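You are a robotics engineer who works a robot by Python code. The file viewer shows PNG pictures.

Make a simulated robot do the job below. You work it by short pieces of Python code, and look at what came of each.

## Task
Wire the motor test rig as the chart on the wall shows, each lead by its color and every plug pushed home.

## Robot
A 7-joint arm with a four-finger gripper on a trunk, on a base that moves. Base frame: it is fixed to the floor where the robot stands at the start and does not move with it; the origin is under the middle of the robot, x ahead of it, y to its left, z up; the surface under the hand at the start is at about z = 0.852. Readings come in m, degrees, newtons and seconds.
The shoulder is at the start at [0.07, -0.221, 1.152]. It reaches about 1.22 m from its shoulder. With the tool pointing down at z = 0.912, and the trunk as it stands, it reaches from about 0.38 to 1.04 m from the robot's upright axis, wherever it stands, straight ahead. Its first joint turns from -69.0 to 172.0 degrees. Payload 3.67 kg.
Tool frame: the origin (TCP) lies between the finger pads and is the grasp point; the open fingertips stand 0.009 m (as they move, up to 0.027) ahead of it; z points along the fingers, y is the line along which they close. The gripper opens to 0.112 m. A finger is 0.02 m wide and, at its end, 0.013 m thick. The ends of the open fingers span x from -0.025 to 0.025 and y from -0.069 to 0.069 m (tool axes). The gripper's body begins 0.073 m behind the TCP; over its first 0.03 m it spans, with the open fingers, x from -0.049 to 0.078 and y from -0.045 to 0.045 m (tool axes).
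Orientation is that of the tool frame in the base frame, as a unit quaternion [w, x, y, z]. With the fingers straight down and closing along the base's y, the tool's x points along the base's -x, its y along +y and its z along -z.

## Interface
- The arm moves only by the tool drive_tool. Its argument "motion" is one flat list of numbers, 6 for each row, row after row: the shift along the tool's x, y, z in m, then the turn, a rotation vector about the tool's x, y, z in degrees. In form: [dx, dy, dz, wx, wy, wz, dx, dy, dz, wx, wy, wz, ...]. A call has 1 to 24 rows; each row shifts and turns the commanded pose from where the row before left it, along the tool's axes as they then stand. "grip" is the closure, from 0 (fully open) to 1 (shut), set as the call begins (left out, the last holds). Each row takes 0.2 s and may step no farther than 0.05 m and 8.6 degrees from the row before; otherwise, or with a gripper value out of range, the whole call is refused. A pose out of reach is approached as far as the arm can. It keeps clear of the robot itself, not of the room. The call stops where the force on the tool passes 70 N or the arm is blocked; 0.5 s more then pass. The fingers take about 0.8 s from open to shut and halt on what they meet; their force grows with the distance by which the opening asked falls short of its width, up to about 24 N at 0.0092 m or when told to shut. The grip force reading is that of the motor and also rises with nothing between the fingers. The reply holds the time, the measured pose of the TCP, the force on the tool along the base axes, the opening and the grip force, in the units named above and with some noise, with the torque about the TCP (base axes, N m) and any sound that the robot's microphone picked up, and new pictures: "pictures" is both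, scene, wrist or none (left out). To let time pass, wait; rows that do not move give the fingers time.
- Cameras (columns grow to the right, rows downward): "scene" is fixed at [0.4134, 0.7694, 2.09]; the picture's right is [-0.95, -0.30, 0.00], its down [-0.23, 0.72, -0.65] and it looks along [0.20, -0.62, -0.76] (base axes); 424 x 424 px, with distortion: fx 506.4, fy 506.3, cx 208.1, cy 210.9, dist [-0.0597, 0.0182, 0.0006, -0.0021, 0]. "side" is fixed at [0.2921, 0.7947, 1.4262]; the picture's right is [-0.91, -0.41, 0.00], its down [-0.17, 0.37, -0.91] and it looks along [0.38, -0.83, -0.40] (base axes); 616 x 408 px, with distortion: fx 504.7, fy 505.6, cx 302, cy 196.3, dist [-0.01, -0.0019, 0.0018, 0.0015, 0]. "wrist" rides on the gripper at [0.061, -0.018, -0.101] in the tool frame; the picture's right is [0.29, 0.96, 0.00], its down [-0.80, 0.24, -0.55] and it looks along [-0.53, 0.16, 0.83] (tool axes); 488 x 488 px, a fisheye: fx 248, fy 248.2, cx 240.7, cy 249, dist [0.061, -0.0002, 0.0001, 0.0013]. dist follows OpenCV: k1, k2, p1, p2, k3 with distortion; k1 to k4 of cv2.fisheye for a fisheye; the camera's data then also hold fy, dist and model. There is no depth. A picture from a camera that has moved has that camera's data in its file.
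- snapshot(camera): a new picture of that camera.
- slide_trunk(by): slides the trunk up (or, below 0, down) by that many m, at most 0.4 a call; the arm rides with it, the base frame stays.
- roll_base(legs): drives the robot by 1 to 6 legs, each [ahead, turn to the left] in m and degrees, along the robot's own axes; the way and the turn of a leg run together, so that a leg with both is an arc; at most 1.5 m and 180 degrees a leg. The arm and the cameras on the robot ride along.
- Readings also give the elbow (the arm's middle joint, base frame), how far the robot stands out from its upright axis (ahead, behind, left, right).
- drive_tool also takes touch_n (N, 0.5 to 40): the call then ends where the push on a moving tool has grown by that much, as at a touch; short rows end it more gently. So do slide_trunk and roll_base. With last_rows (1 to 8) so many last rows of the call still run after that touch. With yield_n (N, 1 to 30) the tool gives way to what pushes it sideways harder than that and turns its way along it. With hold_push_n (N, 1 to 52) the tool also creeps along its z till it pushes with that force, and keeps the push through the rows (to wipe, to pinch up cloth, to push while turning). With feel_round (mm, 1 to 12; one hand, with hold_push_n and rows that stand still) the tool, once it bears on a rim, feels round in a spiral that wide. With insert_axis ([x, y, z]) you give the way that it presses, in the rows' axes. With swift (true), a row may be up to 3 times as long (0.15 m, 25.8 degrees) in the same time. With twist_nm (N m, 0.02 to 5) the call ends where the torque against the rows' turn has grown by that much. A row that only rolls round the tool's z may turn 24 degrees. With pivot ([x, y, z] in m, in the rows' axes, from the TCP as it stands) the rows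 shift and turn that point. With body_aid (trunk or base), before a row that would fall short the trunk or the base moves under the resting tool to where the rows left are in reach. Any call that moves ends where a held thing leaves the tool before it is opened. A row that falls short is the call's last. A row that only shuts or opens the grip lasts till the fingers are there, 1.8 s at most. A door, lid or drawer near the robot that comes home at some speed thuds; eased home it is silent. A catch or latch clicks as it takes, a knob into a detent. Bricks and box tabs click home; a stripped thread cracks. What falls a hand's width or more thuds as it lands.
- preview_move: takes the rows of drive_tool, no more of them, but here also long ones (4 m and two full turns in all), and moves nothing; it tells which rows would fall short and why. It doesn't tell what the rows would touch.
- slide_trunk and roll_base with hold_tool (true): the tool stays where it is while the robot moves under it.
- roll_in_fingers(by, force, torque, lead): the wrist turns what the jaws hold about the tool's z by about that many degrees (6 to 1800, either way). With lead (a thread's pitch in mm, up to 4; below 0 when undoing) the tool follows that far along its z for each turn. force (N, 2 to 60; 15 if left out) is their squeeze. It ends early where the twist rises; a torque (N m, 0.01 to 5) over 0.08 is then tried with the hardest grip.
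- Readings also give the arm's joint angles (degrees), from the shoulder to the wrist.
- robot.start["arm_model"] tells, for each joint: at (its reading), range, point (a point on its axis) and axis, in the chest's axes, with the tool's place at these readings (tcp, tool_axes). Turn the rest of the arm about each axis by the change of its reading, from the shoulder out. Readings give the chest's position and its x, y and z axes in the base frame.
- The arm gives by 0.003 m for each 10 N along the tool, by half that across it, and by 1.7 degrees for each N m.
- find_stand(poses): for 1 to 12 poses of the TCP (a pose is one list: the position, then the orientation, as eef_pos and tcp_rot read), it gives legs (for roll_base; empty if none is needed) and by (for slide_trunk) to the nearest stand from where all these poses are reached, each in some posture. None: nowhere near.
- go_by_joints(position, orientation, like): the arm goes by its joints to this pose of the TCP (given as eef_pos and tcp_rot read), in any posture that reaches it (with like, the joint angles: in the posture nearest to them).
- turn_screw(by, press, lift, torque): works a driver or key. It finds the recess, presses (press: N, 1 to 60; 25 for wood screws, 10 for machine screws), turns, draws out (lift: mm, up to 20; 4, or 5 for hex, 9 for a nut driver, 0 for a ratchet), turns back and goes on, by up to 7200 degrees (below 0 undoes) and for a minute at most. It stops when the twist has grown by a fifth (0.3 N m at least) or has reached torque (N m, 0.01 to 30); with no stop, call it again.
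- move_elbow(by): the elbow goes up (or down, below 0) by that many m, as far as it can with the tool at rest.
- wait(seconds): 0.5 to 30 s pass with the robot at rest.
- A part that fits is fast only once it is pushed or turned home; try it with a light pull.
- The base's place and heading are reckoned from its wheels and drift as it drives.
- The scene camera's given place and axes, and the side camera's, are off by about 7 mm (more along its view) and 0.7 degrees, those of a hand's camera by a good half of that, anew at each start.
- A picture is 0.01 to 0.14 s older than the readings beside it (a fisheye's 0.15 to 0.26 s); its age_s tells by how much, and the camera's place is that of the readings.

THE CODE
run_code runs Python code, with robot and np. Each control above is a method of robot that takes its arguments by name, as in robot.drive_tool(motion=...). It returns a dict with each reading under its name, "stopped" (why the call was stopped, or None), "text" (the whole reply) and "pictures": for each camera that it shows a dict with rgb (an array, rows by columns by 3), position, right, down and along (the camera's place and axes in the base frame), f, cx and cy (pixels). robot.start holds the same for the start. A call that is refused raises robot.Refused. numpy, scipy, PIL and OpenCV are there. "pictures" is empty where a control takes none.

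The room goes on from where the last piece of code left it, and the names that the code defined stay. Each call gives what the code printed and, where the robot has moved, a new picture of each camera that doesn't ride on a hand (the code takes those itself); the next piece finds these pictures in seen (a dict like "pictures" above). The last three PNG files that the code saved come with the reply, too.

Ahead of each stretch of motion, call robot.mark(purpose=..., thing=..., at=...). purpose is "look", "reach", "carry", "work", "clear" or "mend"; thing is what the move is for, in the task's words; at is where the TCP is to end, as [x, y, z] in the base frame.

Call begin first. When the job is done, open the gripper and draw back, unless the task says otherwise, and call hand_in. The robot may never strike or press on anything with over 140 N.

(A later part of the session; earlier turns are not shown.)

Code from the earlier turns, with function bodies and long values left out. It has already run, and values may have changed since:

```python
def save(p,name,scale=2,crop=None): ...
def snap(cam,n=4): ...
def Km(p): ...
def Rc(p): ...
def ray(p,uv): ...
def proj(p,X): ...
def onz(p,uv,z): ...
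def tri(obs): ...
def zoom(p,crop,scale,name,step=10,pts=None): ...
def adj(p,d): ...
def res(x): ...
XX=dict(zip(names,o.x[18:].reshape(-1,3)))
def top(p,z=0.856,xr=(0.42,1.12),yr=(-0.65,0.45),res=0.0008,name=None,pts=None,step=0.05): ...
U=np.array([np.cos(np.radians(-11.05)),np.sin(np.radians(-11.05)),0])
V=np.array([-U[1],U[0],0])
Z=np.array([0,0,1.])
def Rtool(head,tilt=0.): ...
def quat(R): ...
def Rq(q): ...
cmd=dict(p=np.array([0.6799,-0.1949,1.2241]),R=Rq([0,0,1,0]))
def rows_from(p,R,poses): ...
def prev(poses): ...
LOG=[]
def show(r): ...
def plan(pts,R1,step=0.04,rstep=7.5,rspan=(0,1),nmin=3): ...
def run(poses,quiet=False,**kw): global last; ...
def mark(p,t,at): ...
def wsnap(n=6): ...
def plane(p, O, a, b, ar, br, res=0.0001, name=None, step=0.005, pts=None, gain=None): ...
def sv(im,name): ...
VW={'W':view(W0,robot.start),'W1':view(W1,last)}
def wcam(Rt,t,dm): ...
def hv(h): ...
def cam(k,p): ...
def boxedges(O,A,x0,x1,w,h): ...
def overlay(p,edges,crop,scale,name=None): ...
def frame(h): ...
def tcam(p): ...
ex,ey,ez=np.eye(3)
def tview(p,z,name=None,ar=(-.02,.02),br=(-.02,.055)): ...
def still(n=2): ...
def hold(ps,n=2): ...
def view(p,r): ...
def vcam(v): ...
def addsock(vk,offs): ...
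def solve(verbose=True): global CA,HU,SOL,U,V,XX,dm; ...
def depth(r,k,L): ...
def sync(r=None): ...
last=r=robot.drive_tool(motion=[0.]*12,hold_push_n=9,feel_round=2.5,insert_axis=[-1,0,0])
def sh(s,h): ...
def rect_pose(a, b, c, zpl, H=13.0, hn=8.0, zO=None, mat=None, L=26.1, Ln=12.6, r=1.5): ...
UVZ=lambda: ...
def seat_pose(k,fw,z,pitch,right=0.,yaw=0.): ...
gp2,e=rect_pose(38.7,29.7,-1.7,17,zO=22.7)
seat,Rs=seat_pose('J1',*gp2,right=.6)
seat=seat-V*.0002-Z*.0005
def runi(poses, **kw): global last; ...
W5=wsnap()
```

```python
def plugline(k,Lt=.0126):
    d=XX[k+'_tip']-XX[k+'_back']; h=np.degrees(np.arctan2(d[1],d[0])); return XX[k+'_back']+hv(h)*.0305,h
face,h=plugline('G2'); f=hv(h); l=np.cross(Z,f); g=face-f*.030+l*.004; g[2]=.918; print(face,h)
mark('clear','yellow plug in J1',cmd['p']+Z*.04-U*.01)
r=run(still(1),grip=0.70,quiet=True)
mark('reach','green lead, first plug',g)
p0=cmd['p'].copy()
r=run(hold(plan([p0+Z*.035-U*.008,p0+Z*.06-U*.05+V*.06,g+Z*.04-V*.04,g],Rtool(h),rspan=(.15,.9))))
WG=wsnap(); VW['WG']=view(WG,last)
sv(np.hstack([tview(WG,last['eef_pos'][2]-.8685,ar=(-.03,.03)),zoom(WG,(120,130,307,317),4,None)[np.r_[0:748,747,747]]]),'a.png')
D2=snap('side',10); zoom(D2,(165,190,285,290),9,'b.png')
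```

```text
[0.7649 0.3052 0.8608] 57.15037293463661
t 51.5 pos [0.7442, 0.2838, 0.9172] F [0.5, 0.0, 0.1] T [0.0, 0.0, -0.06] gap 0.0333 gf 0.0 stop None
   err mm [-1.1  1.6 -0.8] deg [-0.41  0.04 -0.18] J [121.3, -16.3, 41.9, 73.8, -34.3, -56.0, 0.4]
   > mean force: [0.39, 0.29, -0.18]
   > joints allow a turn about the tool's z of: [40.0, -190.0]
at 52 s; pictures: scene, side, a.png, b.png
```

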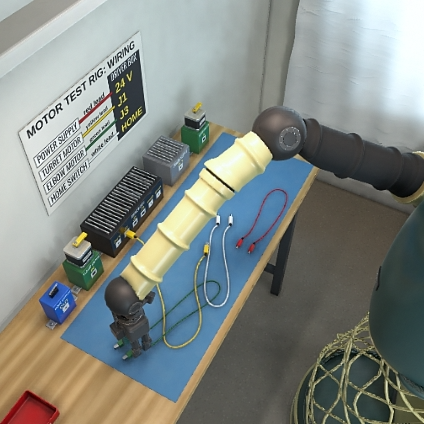

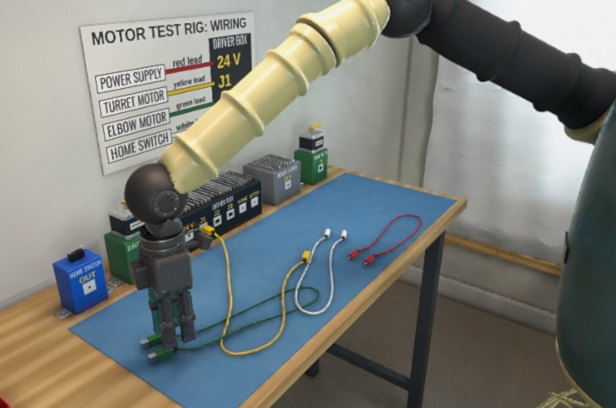

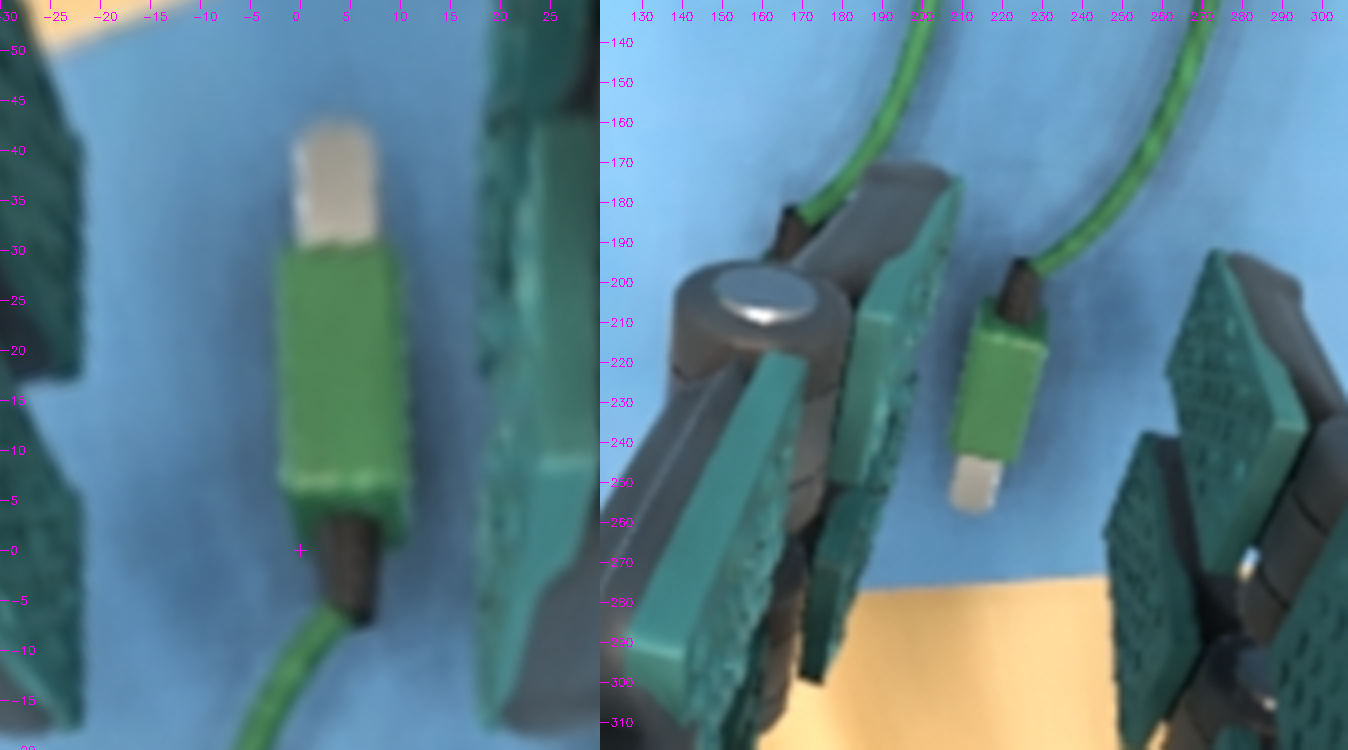

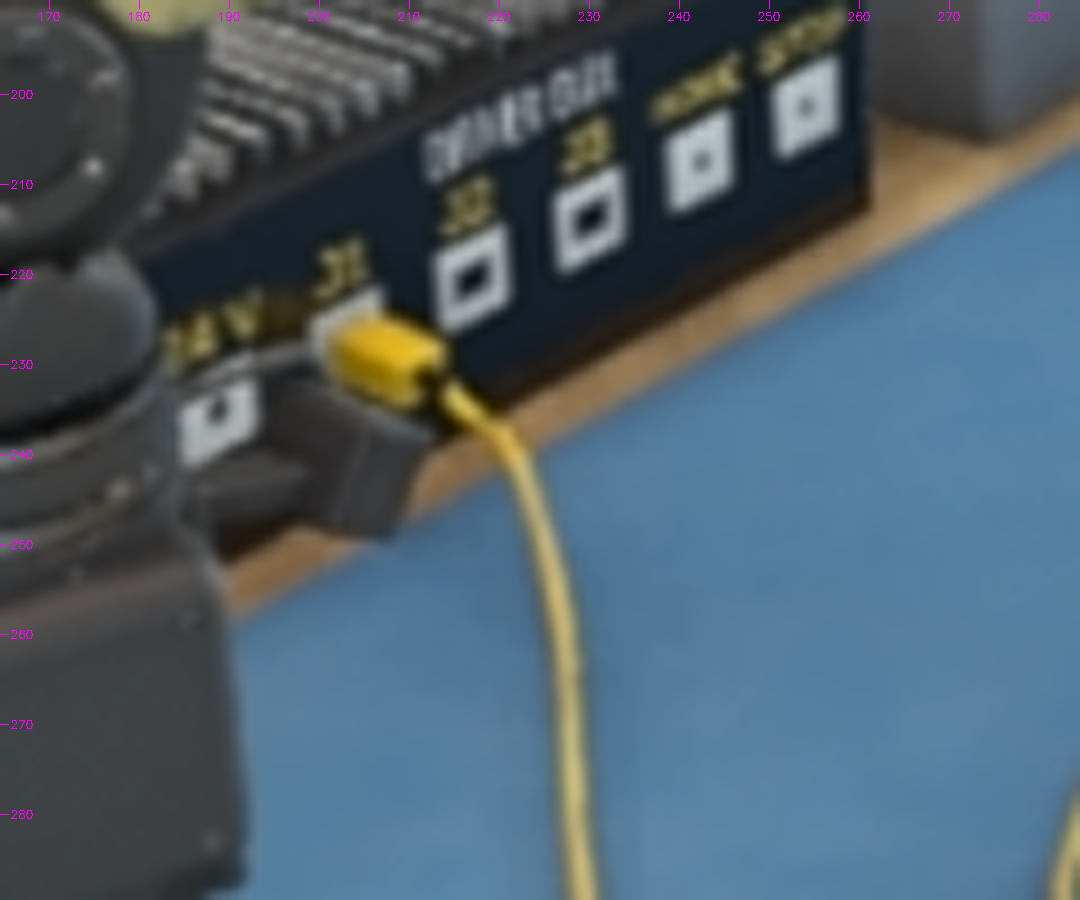

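```python
def locate(v,fw,right,dyaw):
    # plug face in the base frame (xy) from readings in the tool plane; dyaw: to the left
    R=v['R']; f=-R[:,0]; h=np.degrees(np.arctan2(f[1],f[0]))+dyaw
    return v['t']+R@np.array([-fw,-right,v['t'][2]*1000-868.5])/1000,h
def tip_over(face,h,thing):
    f=hv(h); l=np.cross(Z,f); R=Rtool(h); o=face-f*.030; o[2]=.8525+.0268
    P=lambda s,hh:o+l*s/1000+Z*hh/1000
    mark('reach',thing,P(6,11.3))
    r=run(plan([P(5,22),P(6,11.3)],R,step=.015,rspan=(0,.7)))
    e=np.array(r['eef_pos'])-cmd['p']; o=o-e*np.array([.6,.6,.5])
    mark('work',thing+', tip it flat',P(16.5,18))
    r=run(hold([(P(*a),R) for a in[(10.8,11.7),(14,14.2),(17,16.6),(20.5,18.2),(24.5,19),(29,19),(32.5,17.3),(35,15.5),(36.5,13.6),(36.5,13.6),(35,17),(29,18.5),(21,18.5),(16.5,18)]]))
face,h=locate(VW['WG'],31.2,3.8,1.5); print(face,h)
tip_over(face,h,'green lead, first plug')
W7=wsnap(); v7=view(W7,last); zp=last['eef_pos'][2]-.8655; print(zp)
sv(np.hstack([tview(W7,zp,ar=(-.03,.03)),zoom(W7,(150,150,300,300),5,None)]),'a.png')
```

```text
[0.7647 0.3073 0.8683] 58.52481817120703
t 52.6 pos [0.7431, 0.2855, 0.8907] F [0.1, -0.3, -0.7] T [0.01, 0.0, 0.02] gap 0.0333 gf 0.1 stop None
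   err mm [-0.8  0.6  0.1] deg [-0.51 -0.02 -0.12] J [119.6, -17.2, 41.0, 73.6, -35.0, -54.4, -0.6]
   > joints allow a turn about the tool's z of: [40.0, -190.0]
t 55.8 pos [0.7336, 0.2906, 0.8957] F [0.0, -0.2, 0.3] T [0.03, 0.01, 0.01] gap 0.0333 gf 0.0 stop None
   err mm [-1.8  0.6 -1.6] deg [-0.47  0.13 -0.12] J [119.0, -15.8, 44.1, 74.5, -38.8, -55.7, 2.4]
   > mean force: [0.24, -0.02, 0.11]
   > joints allow a turn about the tool's z of: [50.0, -190.0]
0.030200000000000005
at 56 s; pictures: scene, side, a.png
```

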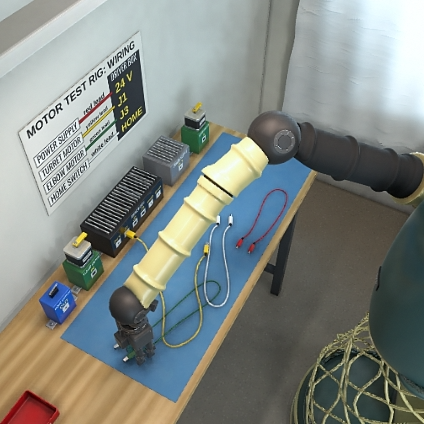

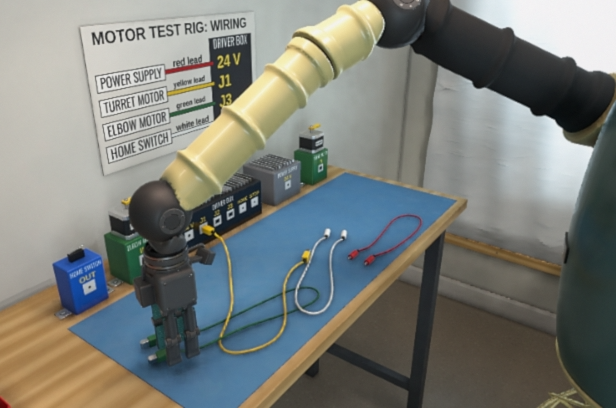

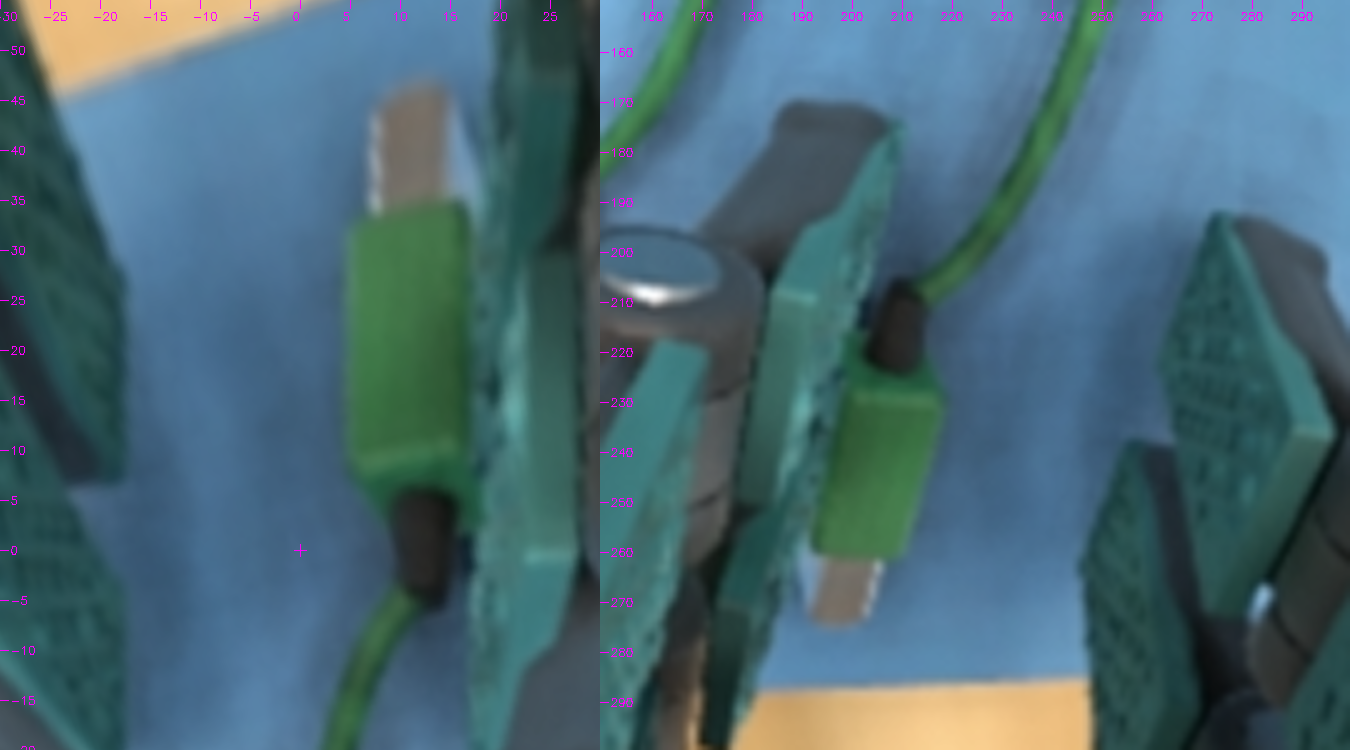

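```python
f=hv(h); l=np.cross(Z,f); R=Rtool(h); o=face-f*.030; o[2]=.8525+.0268
def shm(): d=np.array(last['eef_pos'])-o; return (np.array([d@f,d@l,d[2]])*1000).round(1)
print(shm())
e=np.array(last['eef_pos'])-cmd['p']; oc=o-e*.7+f*.001
P=lambda s,hh:oc+l*s/1000+Z*hh/1000
mark('mend','green plug, tip it flat',P(36.5,24))
r=run(hold([(P(*a),R) for a in[(20.5,18.2),(24.5,19),(29,19),(32.5,17.3),(35,15.5),(36.5,13.3)]])); print(shm())
Wa=wsnap(); a=tview(Wa,last['eef_pos'][2]-.8655,ar=(-.01,.03))
r=run(hold([(P(*a_),R) for a_ in[(36.5,18),(35,23),(30,25)]])); print(shm())
Wb=wsnap(); b=tview(Wb,last['eef_pos'][2]-.8655,ar=(-.01,.03))
sv(np.hstack([a,b,zoom(Wb,(150,150,300,300),5,None)]),'a.png')
```

```text
[-0.5 17.8 16.4]
t 57.5 pos [0.7189, 0.3013, 0.8925] F [1.1, 0.4, 1.0] T [-0.02, -0.07, 0.03] gap 0.0333 gf 0.2 stop None
   err mm [-0.8  0.1 -1.2] deg [-0.51 -0.02 -0.12] J [119.7, -16.9, 44.2, 75.6, -38.5, -54.7, 3.8]
   > mean force: [0.1, 0.01, 1.28]
   > joints allow a turn about the tool's z of: [40.0, -190.0]
[ 1.  35.9 13.2]
t 58.6 pos [0.7249, 0.2984, 0.9042] F [-0.3, 0.1, 0.4] T [-0.02, -0.01, 0.0] gap 0.0333 gf 0.0 stop None
   err mm [-0.3  0.6 -1.2] deg [-0.47  0.13 -0.12] J [120.0, -16.4, 44.5, 75.1, -38.1, -55.7, 3.0]
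   > mean force: [0.2, -0.25, 0.1]
   > joints allow a turn about the tool's z of: [40.0, -190.0]
[ 1.6 29.3 24.9]
at 59 s; pictures: scene, side, a.png
```

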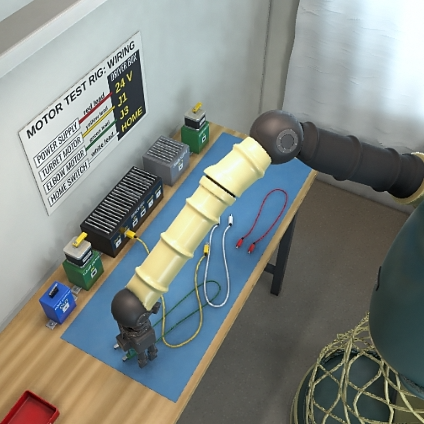

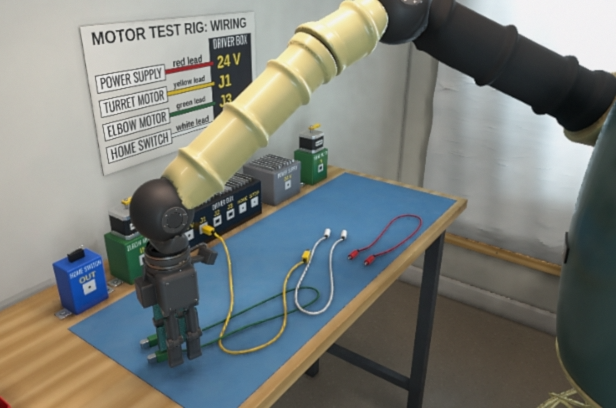

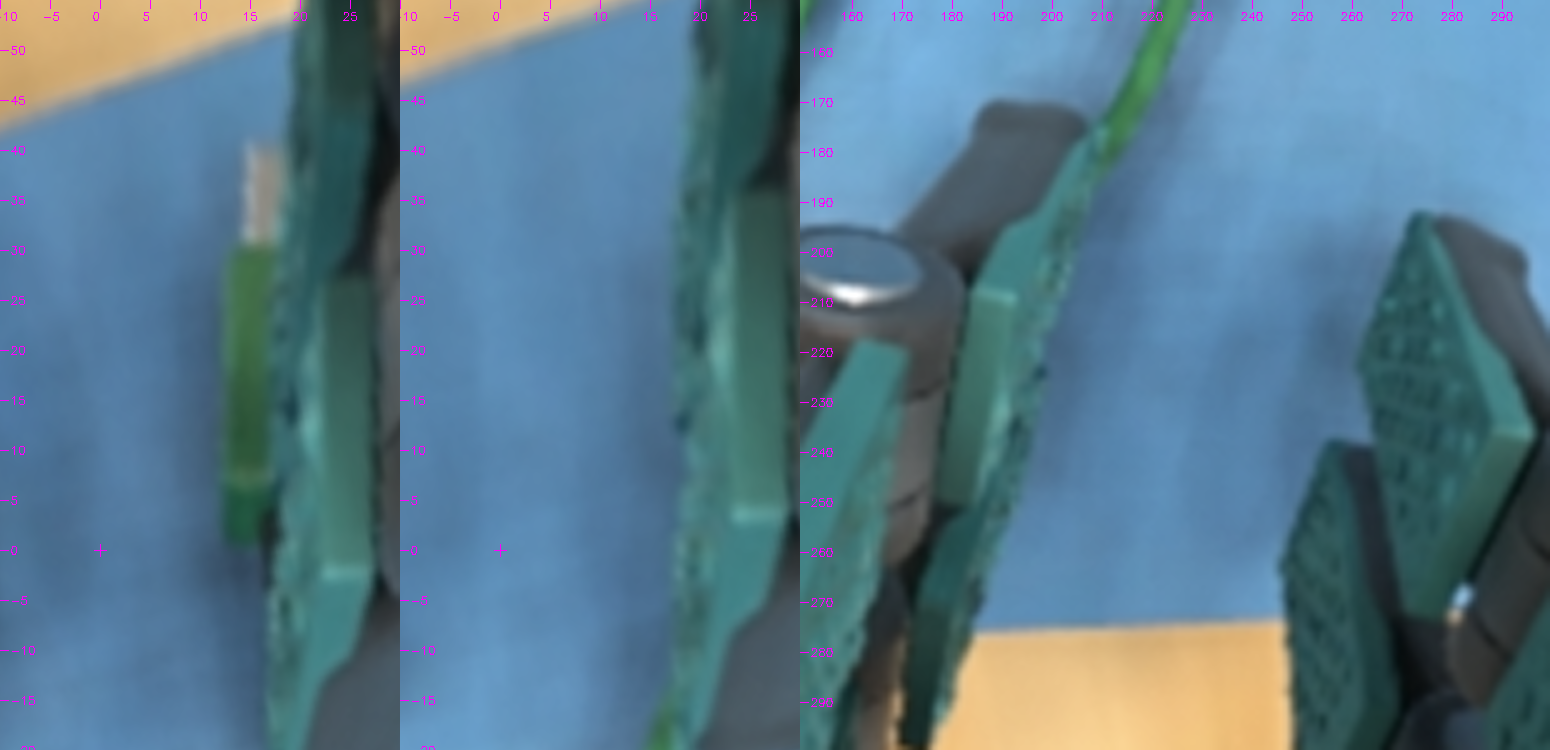

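```python
mark('mend','green plug, tip it flat',P(6,11.3))
r=run(hold(plan([P(14,25),P(5,22)],R,step=.012))); print(shm())
Wb=wsnap(); vb=view(Wb,last)
sv(np.hstack([tview(Wb,last['eef_pos'][2]-.8685,ar=(-.03,.03)),plane(tcam(Wb),np.array([0,0,last['eef_pos'][2]-.855]),-ey,-ex,(-.15,.15),(-.24,.06),res=.0004,step=.02)[:750]]),'a.png')
```

```text
t 59.8 pos [0.7458, 0.285, 0.9007] F [0.6, -0.1, 0.5] T [0.01, 0.03, -0.02] gap 0.0333 gf 0.2 stop None
   err mm [-0.8  0.3 -1.7] deg [-0.47  0.13 -0.12] J [118.4, -15.1, 44.2, 73.4, -39.3, -56.6, 1.6]
   > mean force: [-0.11, 0.12, -0.23]
   > joints allow a turn about the tool's z of: [50.0, -180.0]
[ 1.1  4.5 21.4]
at 60 s; pictures: scene, side, a.png
```

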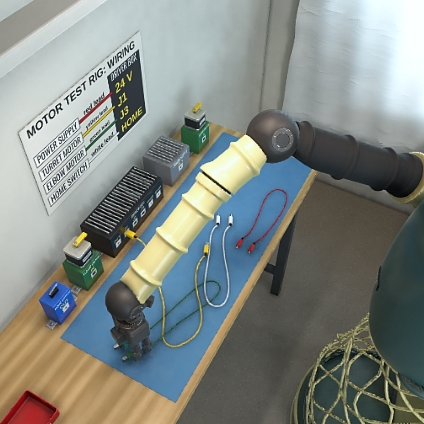

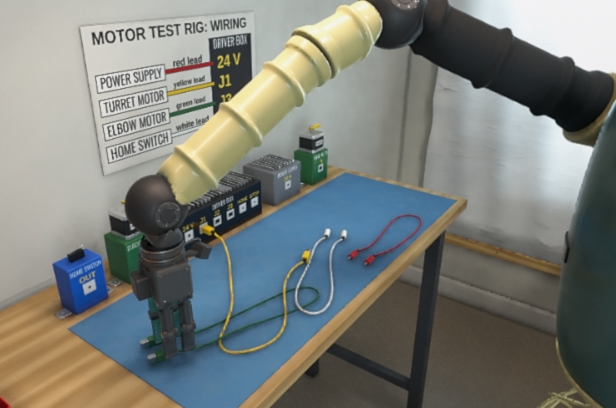

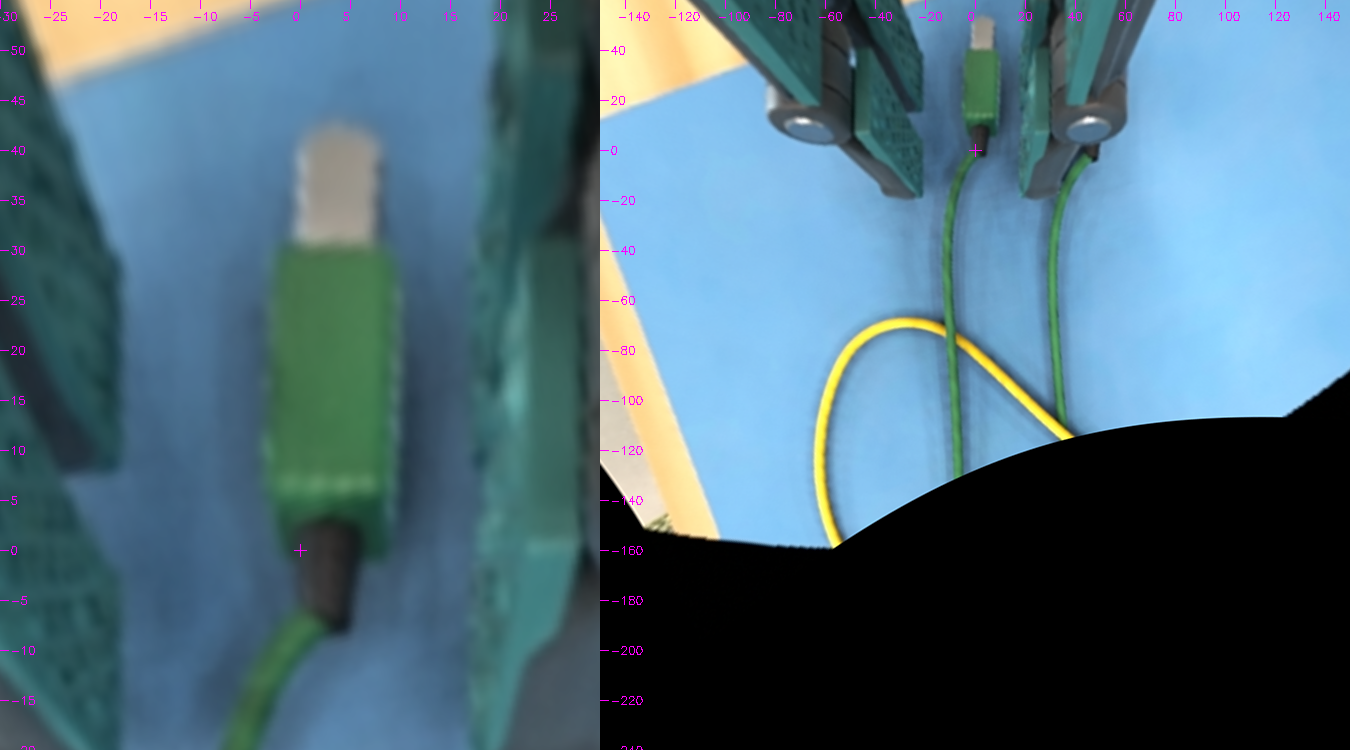

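```python
face,h=locate(vb,31.0,3.3,-1.5); f=hv(h); l=np.cross(Z,f); R=Rtool(h); o=face-f*.030; o[2]=.8525+.0268
oc=o-np.array([-.0008,.0004,-.0009])
P=lambda s,hh:oc+l*s/1000+Z*hh/1000
def pinned(s,yaw,hh=12.6):
    # hand pose with the flat plug under the right fingertip, moved s to the left and turned by yaw
    c=P(16.5+s,hh)+f*.015; f2=hv(h+yaw); return (c-f2*.015+np.cross(Z,f2)*.020,Rtool(h+yaw))
mark('mend','green plug, tip it flat',pinned(20,-12)[0])
r=run(hold([(P(*a),R) for a in[(5.5,15),(7,11.3),(10.8,11.7),(14,14.2),(17,16.6),(20.5,18.2),(24.5,19),(29,19),(32.5,17.3),(35,15.3),(36.3,12.8)]]+[pinned(s,-s*.6) for s in(2,7,13,18,20)])); print(shm())
Wa=wsnap(); a=tview(Wa,last['eef_pos'][2]-.8655,ar=(-.01,.03))
sv(np.hstack([a,plane(tcam(Wa),np.array([0,0,last['eef_pos'][2]-.855]),-ey,-ex,(-.15,.15),(-.24,.06),res=.0004,step=.02)[:750]]),'a.png')
```

```text
t 63.4 pos [0.7027, 0.32, 0.8918] F [-0.3, 0.0, -0.8] T [-0.01, 0.05, 0.01] gap 0.0333 gf 0.1 stop None
   err mm [ 0.8  0.1 -1. ] deg [-0.3   0.12  0.19] J [118.1, -16.5, 48.1, 76.0, -43.3, -56.3, 21.5]
   > mean force: [0.08, 0.04, 0.08]
   > joints allow a turn about the tool's z of: [50.0, -200.0]
[ 5.1 57.7 12.5]
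at 63 s; pictures: scene, side, a.png
```

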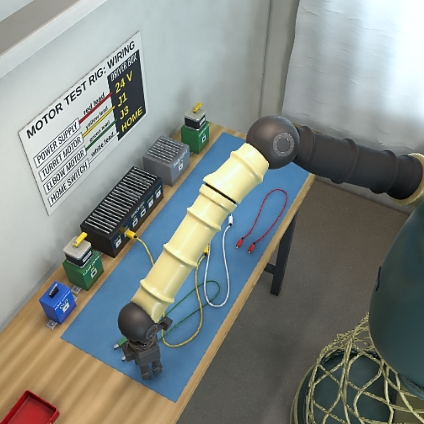

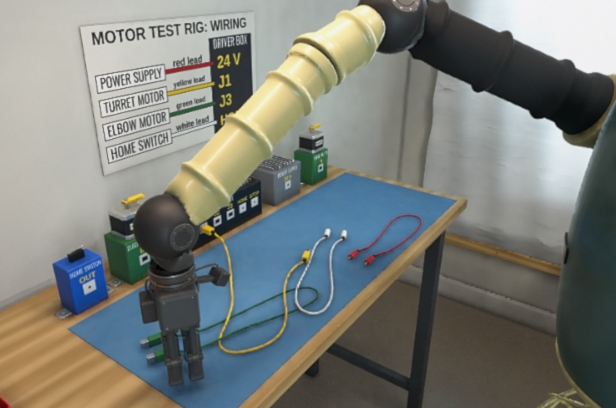

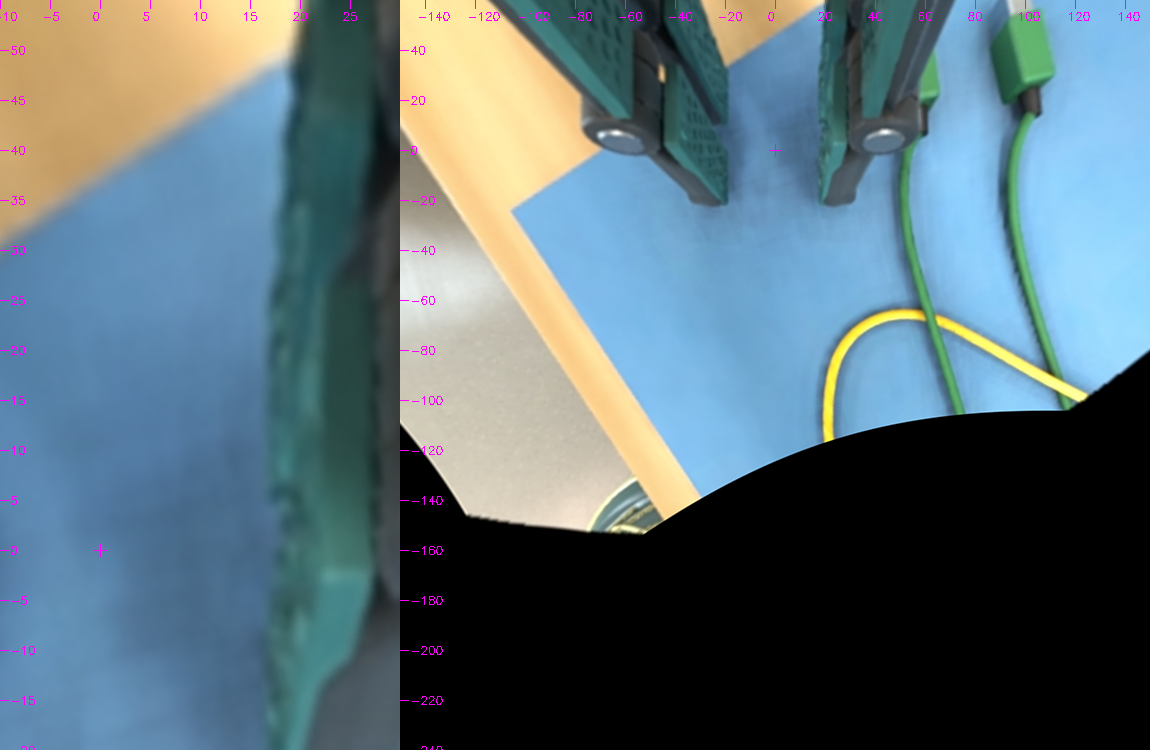

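```python
mark('mend','green plug, straighten its cord',P(0,3))
p0=cmd['p'].copy()
r=run(hold(plan([p0+Z*.010-l*.008,P(15,26),P(0,22)],R,step=.02))); print(shm())
Wb=wsnap(); vb=view(Wb,last)
def two(W,ztop=.8685):
    return np.hstack([tview(W,last['eef_pos'][2]-ztop,ar=(-.03,.03)),plane(tcam(W),np.array([0,0,last['eef_pos'][2]-.855]),-ey,-ex,(-.15,.15),(-.24,.06),res=.0004,step=.02)[:750]])
sv(two(Wb),'a.png')
```

```text
t 64.9 pos [0.7497, 0.2841, 0.8998] F [0.0, 0.0, 0.2] T [0.01, -0.02, 0.01] gap 0.0333 gf 0.0 stop None
   err mm [ 0.6  0.2 -2.4] deg [-0.21  0.15 -0.11] J [115.7, -12.6, 48.6, 72.9, -45.5, -59.4, 5.9]
   > mean force: [0.34, 0.0, 0.46]
   > joints allow a turn about the tool's z of: [90.0, -190.0]
[ 0.7 -1.3 20.5]
at 65 s; pictures: scene, side, a.png
```

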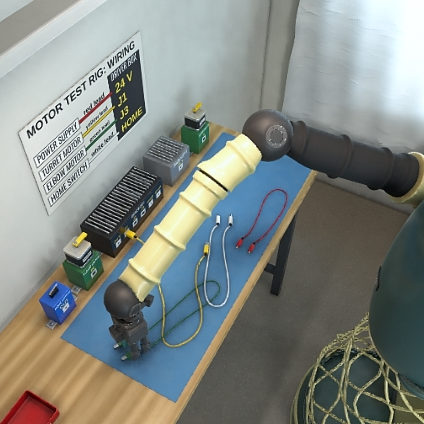

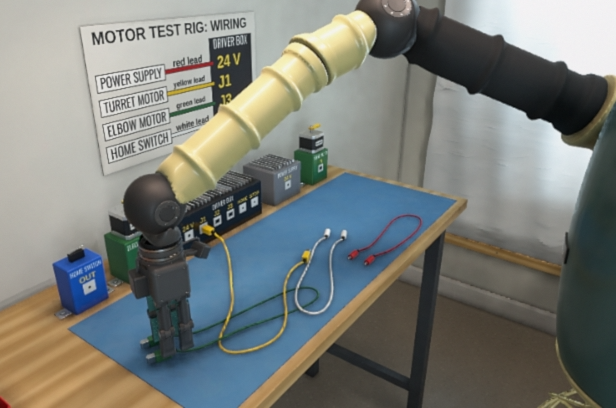

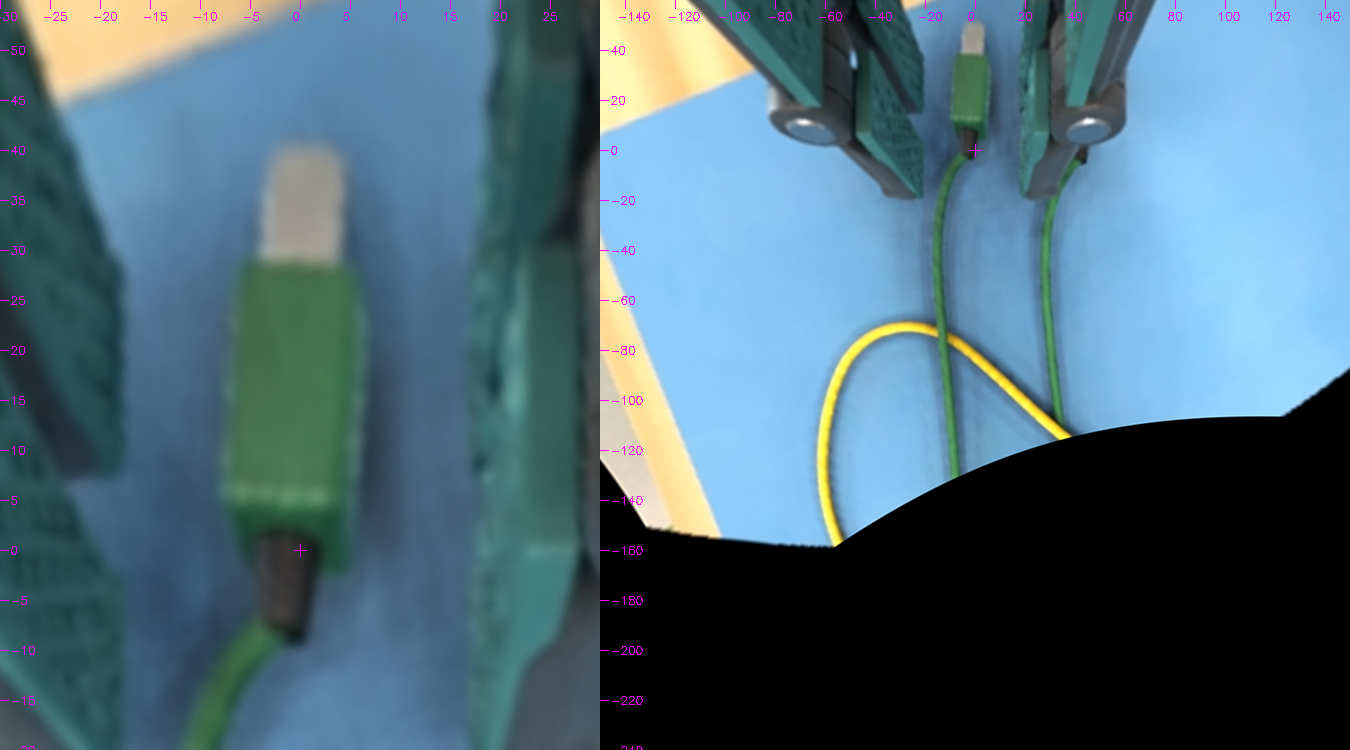

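```python
face,h=locate(vb,29.3,-.2,-2.5); f=hv(h); l=np.cross(Z,f); R=Rtool(h); o=face-f*.030; o[2]=.8525+.0268
oc=o-np.array([0,.0003,-.0008])
r=run(plan([P(0,3)],R,step=.012),quiet=True); print(shm())
r=run(still(1),grip=1.0)
g=P(22,3)-f*.010; h2=h-20
r=run(plan([P(4,6.5),g+Z*.004-l*.003,g],Rtool(h2),step=.01,rstep=6))
r=run(still(1),grip=0.70,quiet=True)
f=hv(h2); l=np.cross(Z,f); R=Rtool(h2); h=h2; o=np.array(last['eef_pos']); o[2]=.8525+.0268
r=run(hold(plan([cmd['p']+Z*.009+l*.004],R,nmin=2))); print(shm())
Wb=wsnap(); vb=view(Wb,last); sv(two(Wb),'a.png')
```

```text
[ 0.9 -0.9  2.4]
t 66.5 pos [0.7482, 0.2844, 0.8819] F [-1.1, 0.3, 1.4] T [0.02, 0.03, 0.03] gap 0.0131 gf 23.2 stop None
   err mm [ 0.3  0.6 -1.2] deg [-0.16  0.31 -0.23] J [114.5, -13.0, 47.8, 72.9, -46.2, -58.1, 9.0]
   > mean force: [-0.26, 0.07, 0.33]
   > joints allow a turn about the tool's z of: [90.0, -190.0]
t 68.0 pos [0.7238, 0.2887, 0.8812] F [1.1, 0.5, 0.4] T [-0.01, -0.01, 0.0] gap 0.0131 gf 23.5 stop None
   err mm [-0.4  0.2 -1.9] deg [0.   0.   0.05] J [118.1, -14.9, 45.0, 76.6, -41.6, -54.3, 28.8]
   > joints allow a turn about the tool's z of: [50.0, -210.0]
t 69.4 pos [0.7219, 0.2927, 0.8906] F [-0.9, -0.4, 0.7] T [-0.01, -0.01, 0.0] gap 0.0333 gf 0.1 stop None
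   err mm [-0.   0.9 -1.5] deg [0.   0.   0.05] J [118.8, -15.0, 45.4, 76.6, -41.1, -54.8, 28.9]
   > mean force: [-0.05, -0.19, -0.43]
   > joints allow a turn about the tool's z of: [50.0, -210.0]
[ 0.5  4.6 11.3]
at 69 s; pictures: scene, side, a.png
```

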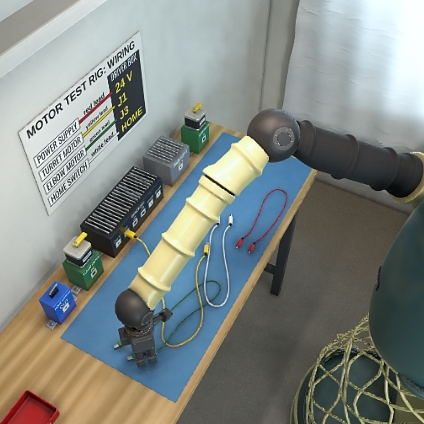

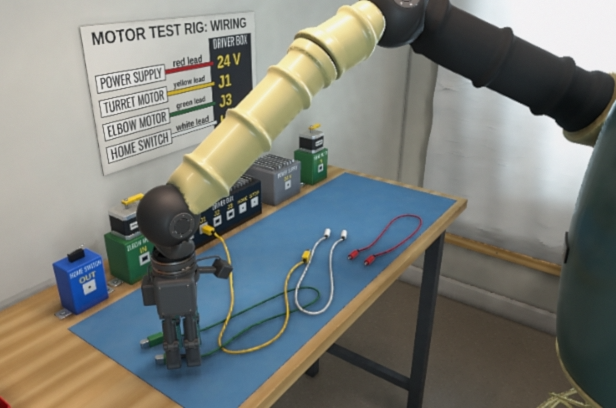

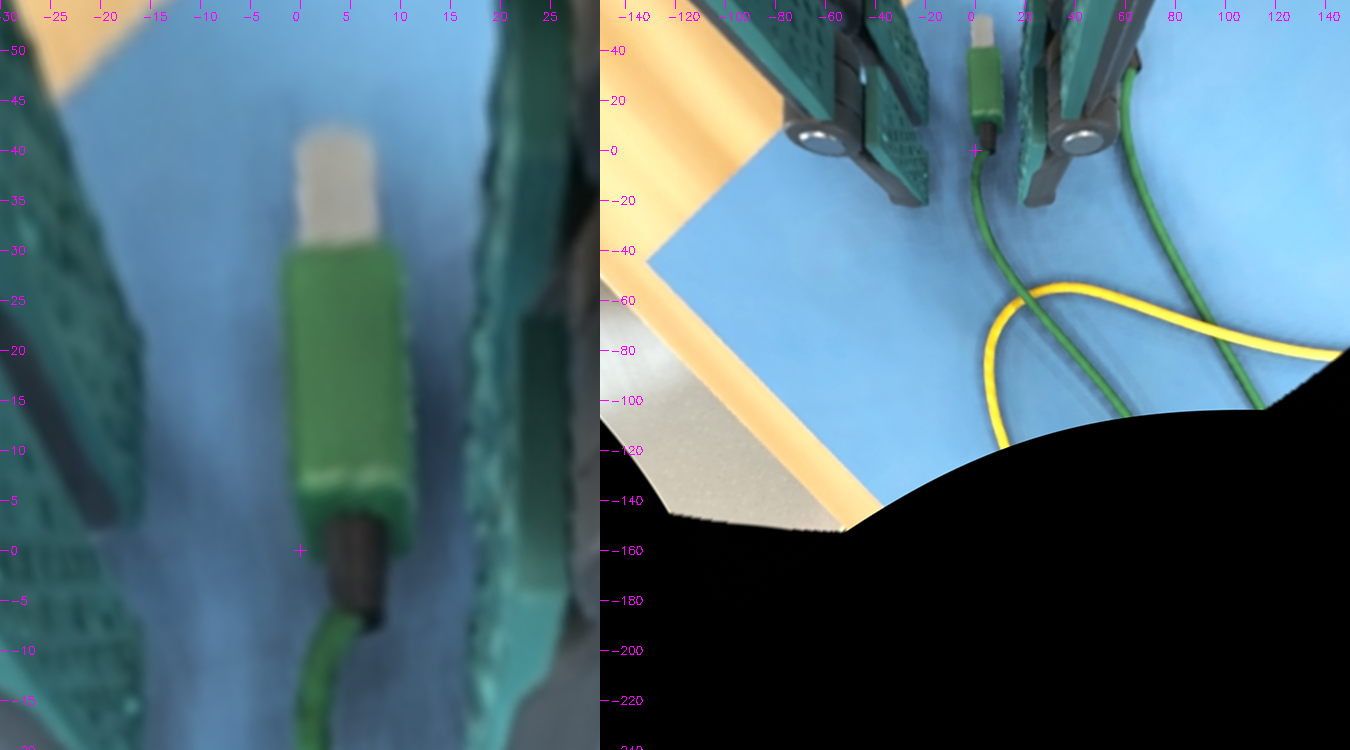

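```python
face,h=locate(vb,31.2,4.2,2.5); f=hv(h); l=np.cross(Z,f); R=Rtool(h); o=face-f*.030; o[2]=.8525+.0268
oc=o-np.array([-.0003,.0005,-.0013])
mark('work','green plug, tip it flat',P(17,22))
SW=[(10.8,11.7),(14,14.2),(17,16.6),(20.5,18.2),(24.5,19),(29,19),(32.5,17.3),(35,15.3),(36.5,13.2),(36.5,13.2),(36.5,18),(34,23),(26,24),(17,22)]
r=run(hold([(P(7.5,11.3),R)]+[(P(*a),R) for a in SW])); print(shm())
Wb=wsnap(); vb=view(Wb,last); sv(two(Wb,.8655),'a.png')
```

```text
t 72.9 pos [0.7149, 0.3022, 0.9024] F [-0.6, 0.3, 0.8] T [0.0, -0.01, 0.0] gap 0.0333 gf 0.0 stop None
   err mm [-1.3  0.4 -0.2] deg [-0.04  0.11  0.13] J [119.3, -15.3, 46.6, 76.3, -41.1, -55.9, 26.8]
   > mean force: [0.21, -0.17, 0.01]
   > joints allow a turn about the tool's z of: [50.0, -210.0]
[-0.9 17.5 23.1]
at 73 s; pictures: scene, side, a.png
```

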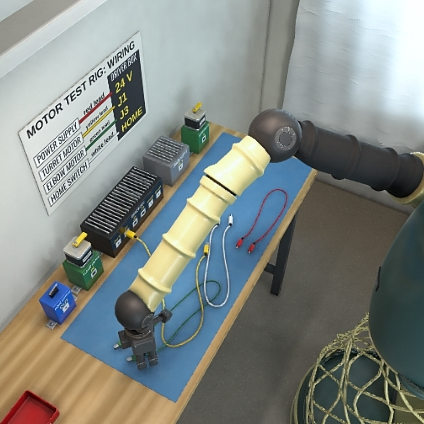

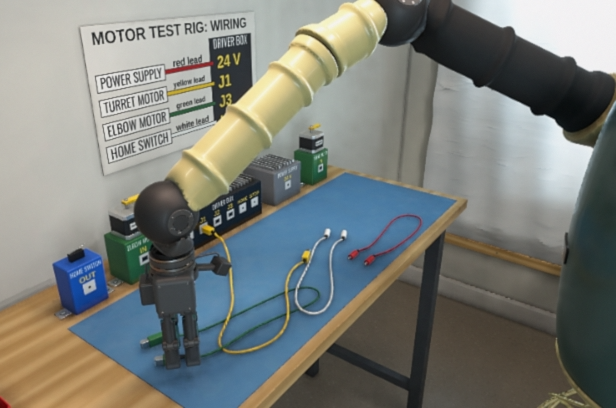

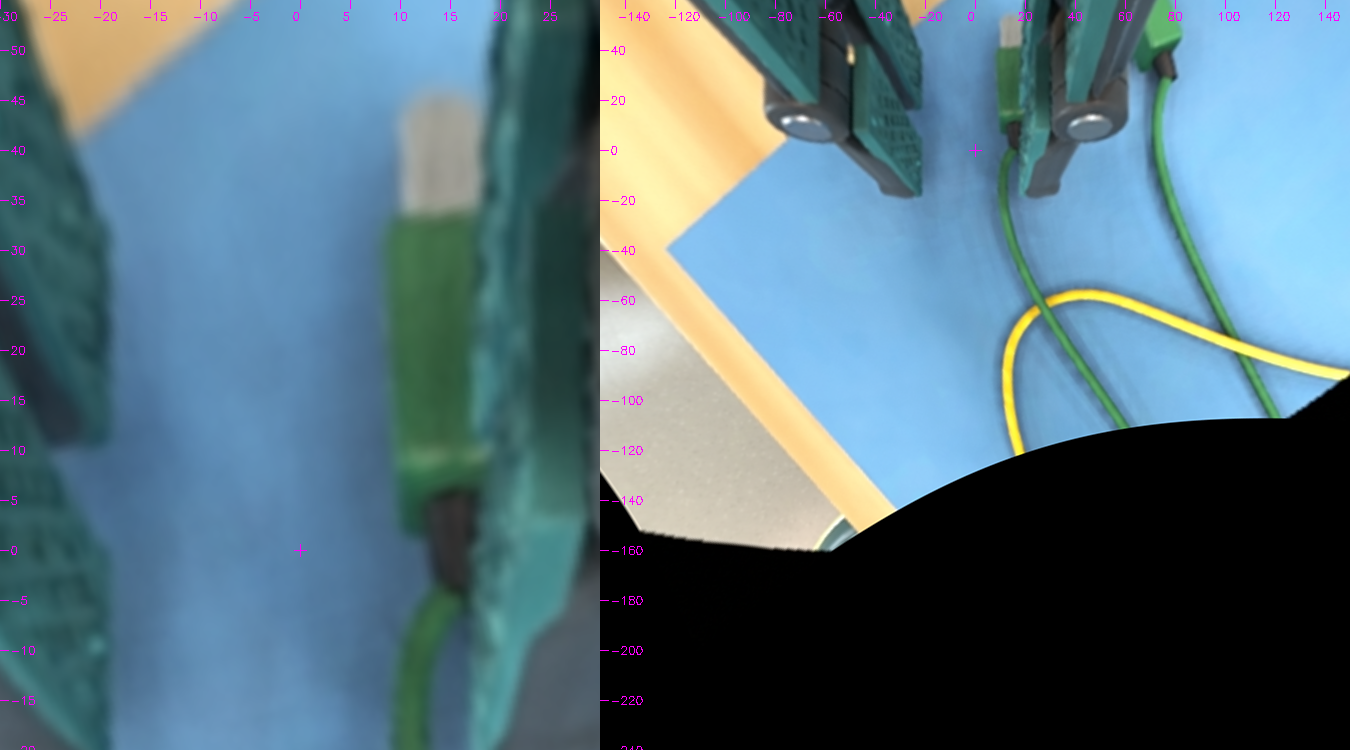

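```python
sv(two(Wb),'b.png')
face,h=locate(vb,31.0,14.6,2.0); f=hv(h); l=np.cross(Z,f); R=Rtool(h); o=face-f*.030; o[2]=.8525+.0268
oc=o-np.array([-.0003,.0003,-.0007])
mark('mend','green plug, tip it flat',P(-17,22))
r=run(plan([P(0,22),P(-4,17),P(-6,11.3)],R,step=.012)); print(shm())
e=np.array(r['eef_pos'])-P(-6,11.3)-(o-oc); oc=oc-e*np.array([.5,.5,.5])
r=run(hold([(P(-a,b),R) for a,b in SW[:9]])); print(shm())
Wa=wsnap(); a=tview(Wa,last['eef_pos'][2]-.8655,ar=(-.035,.005))
r=run(hold([(P(-a_,b_),R) for a_,b_ in SW[10:]])); print(shm())
Wb=wsnap(); vb=view(Wb,last); sv(np.hstack([a,two(Wb,.8655)]),'a.png')
```

```text
t 74.0 pos [0.7297, 0.2858, 0.8901] F [0.4, -0.7, 0.7] T [0.02, -0.02, 0.01] gap 0.0333 gf 0.1 stop None
   err mm [ 0.2  0.7 -1.2] deg [ 0.    0.   -0.23] J [118.1, -14.2, 45.7, 76.0, -41.8, -55.5, 23.9]
   > joints allow a turn about the tool's z of: [60.0, -210.0]
[ 0.6 -6.  10.8]
t 76.2 pos [0.7488, 0.2621, 0.8926] F [0.0, -1.2, 1.2] T [0.02, 0.03, 0.0] gap 0.0333 gf 0.1 stop None
   err mm [ 0.3  0.9 -0.9] deg [ 0.    0.   -0.23] J [117.5, -12.1, 45.3, 75.8, -42.6, -56.0, 22.2]
   > mean force: [-0.07, -0.38, 1.06]
   > joints allow a turn about the tool's z of: [80.0, -200.0]
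[  0.5 -36.4  13.3]
t 77.6 pos [0.7352, 0.2786, 0.9014] F [-0.2, -0.3, 0.8] T [0.04, 0.02, 0.0] gap 0.0333 gf 0.1 stop None
   err mm [-1.   2.2 -0.9] deg [-0.11 -0.04 -0.23] J [118.6, -13.3, 45.9, 76.0, -41.8, -56.2, 23.2]
   > mean force: [-0.2, 0.46, 0.54]
   > joints allow a turn about the tool's z of: [70.0, -210.0]
[  0.4 -15.1  22.1]
at 78 s; pictures: scene, side, b.png, a.png
```

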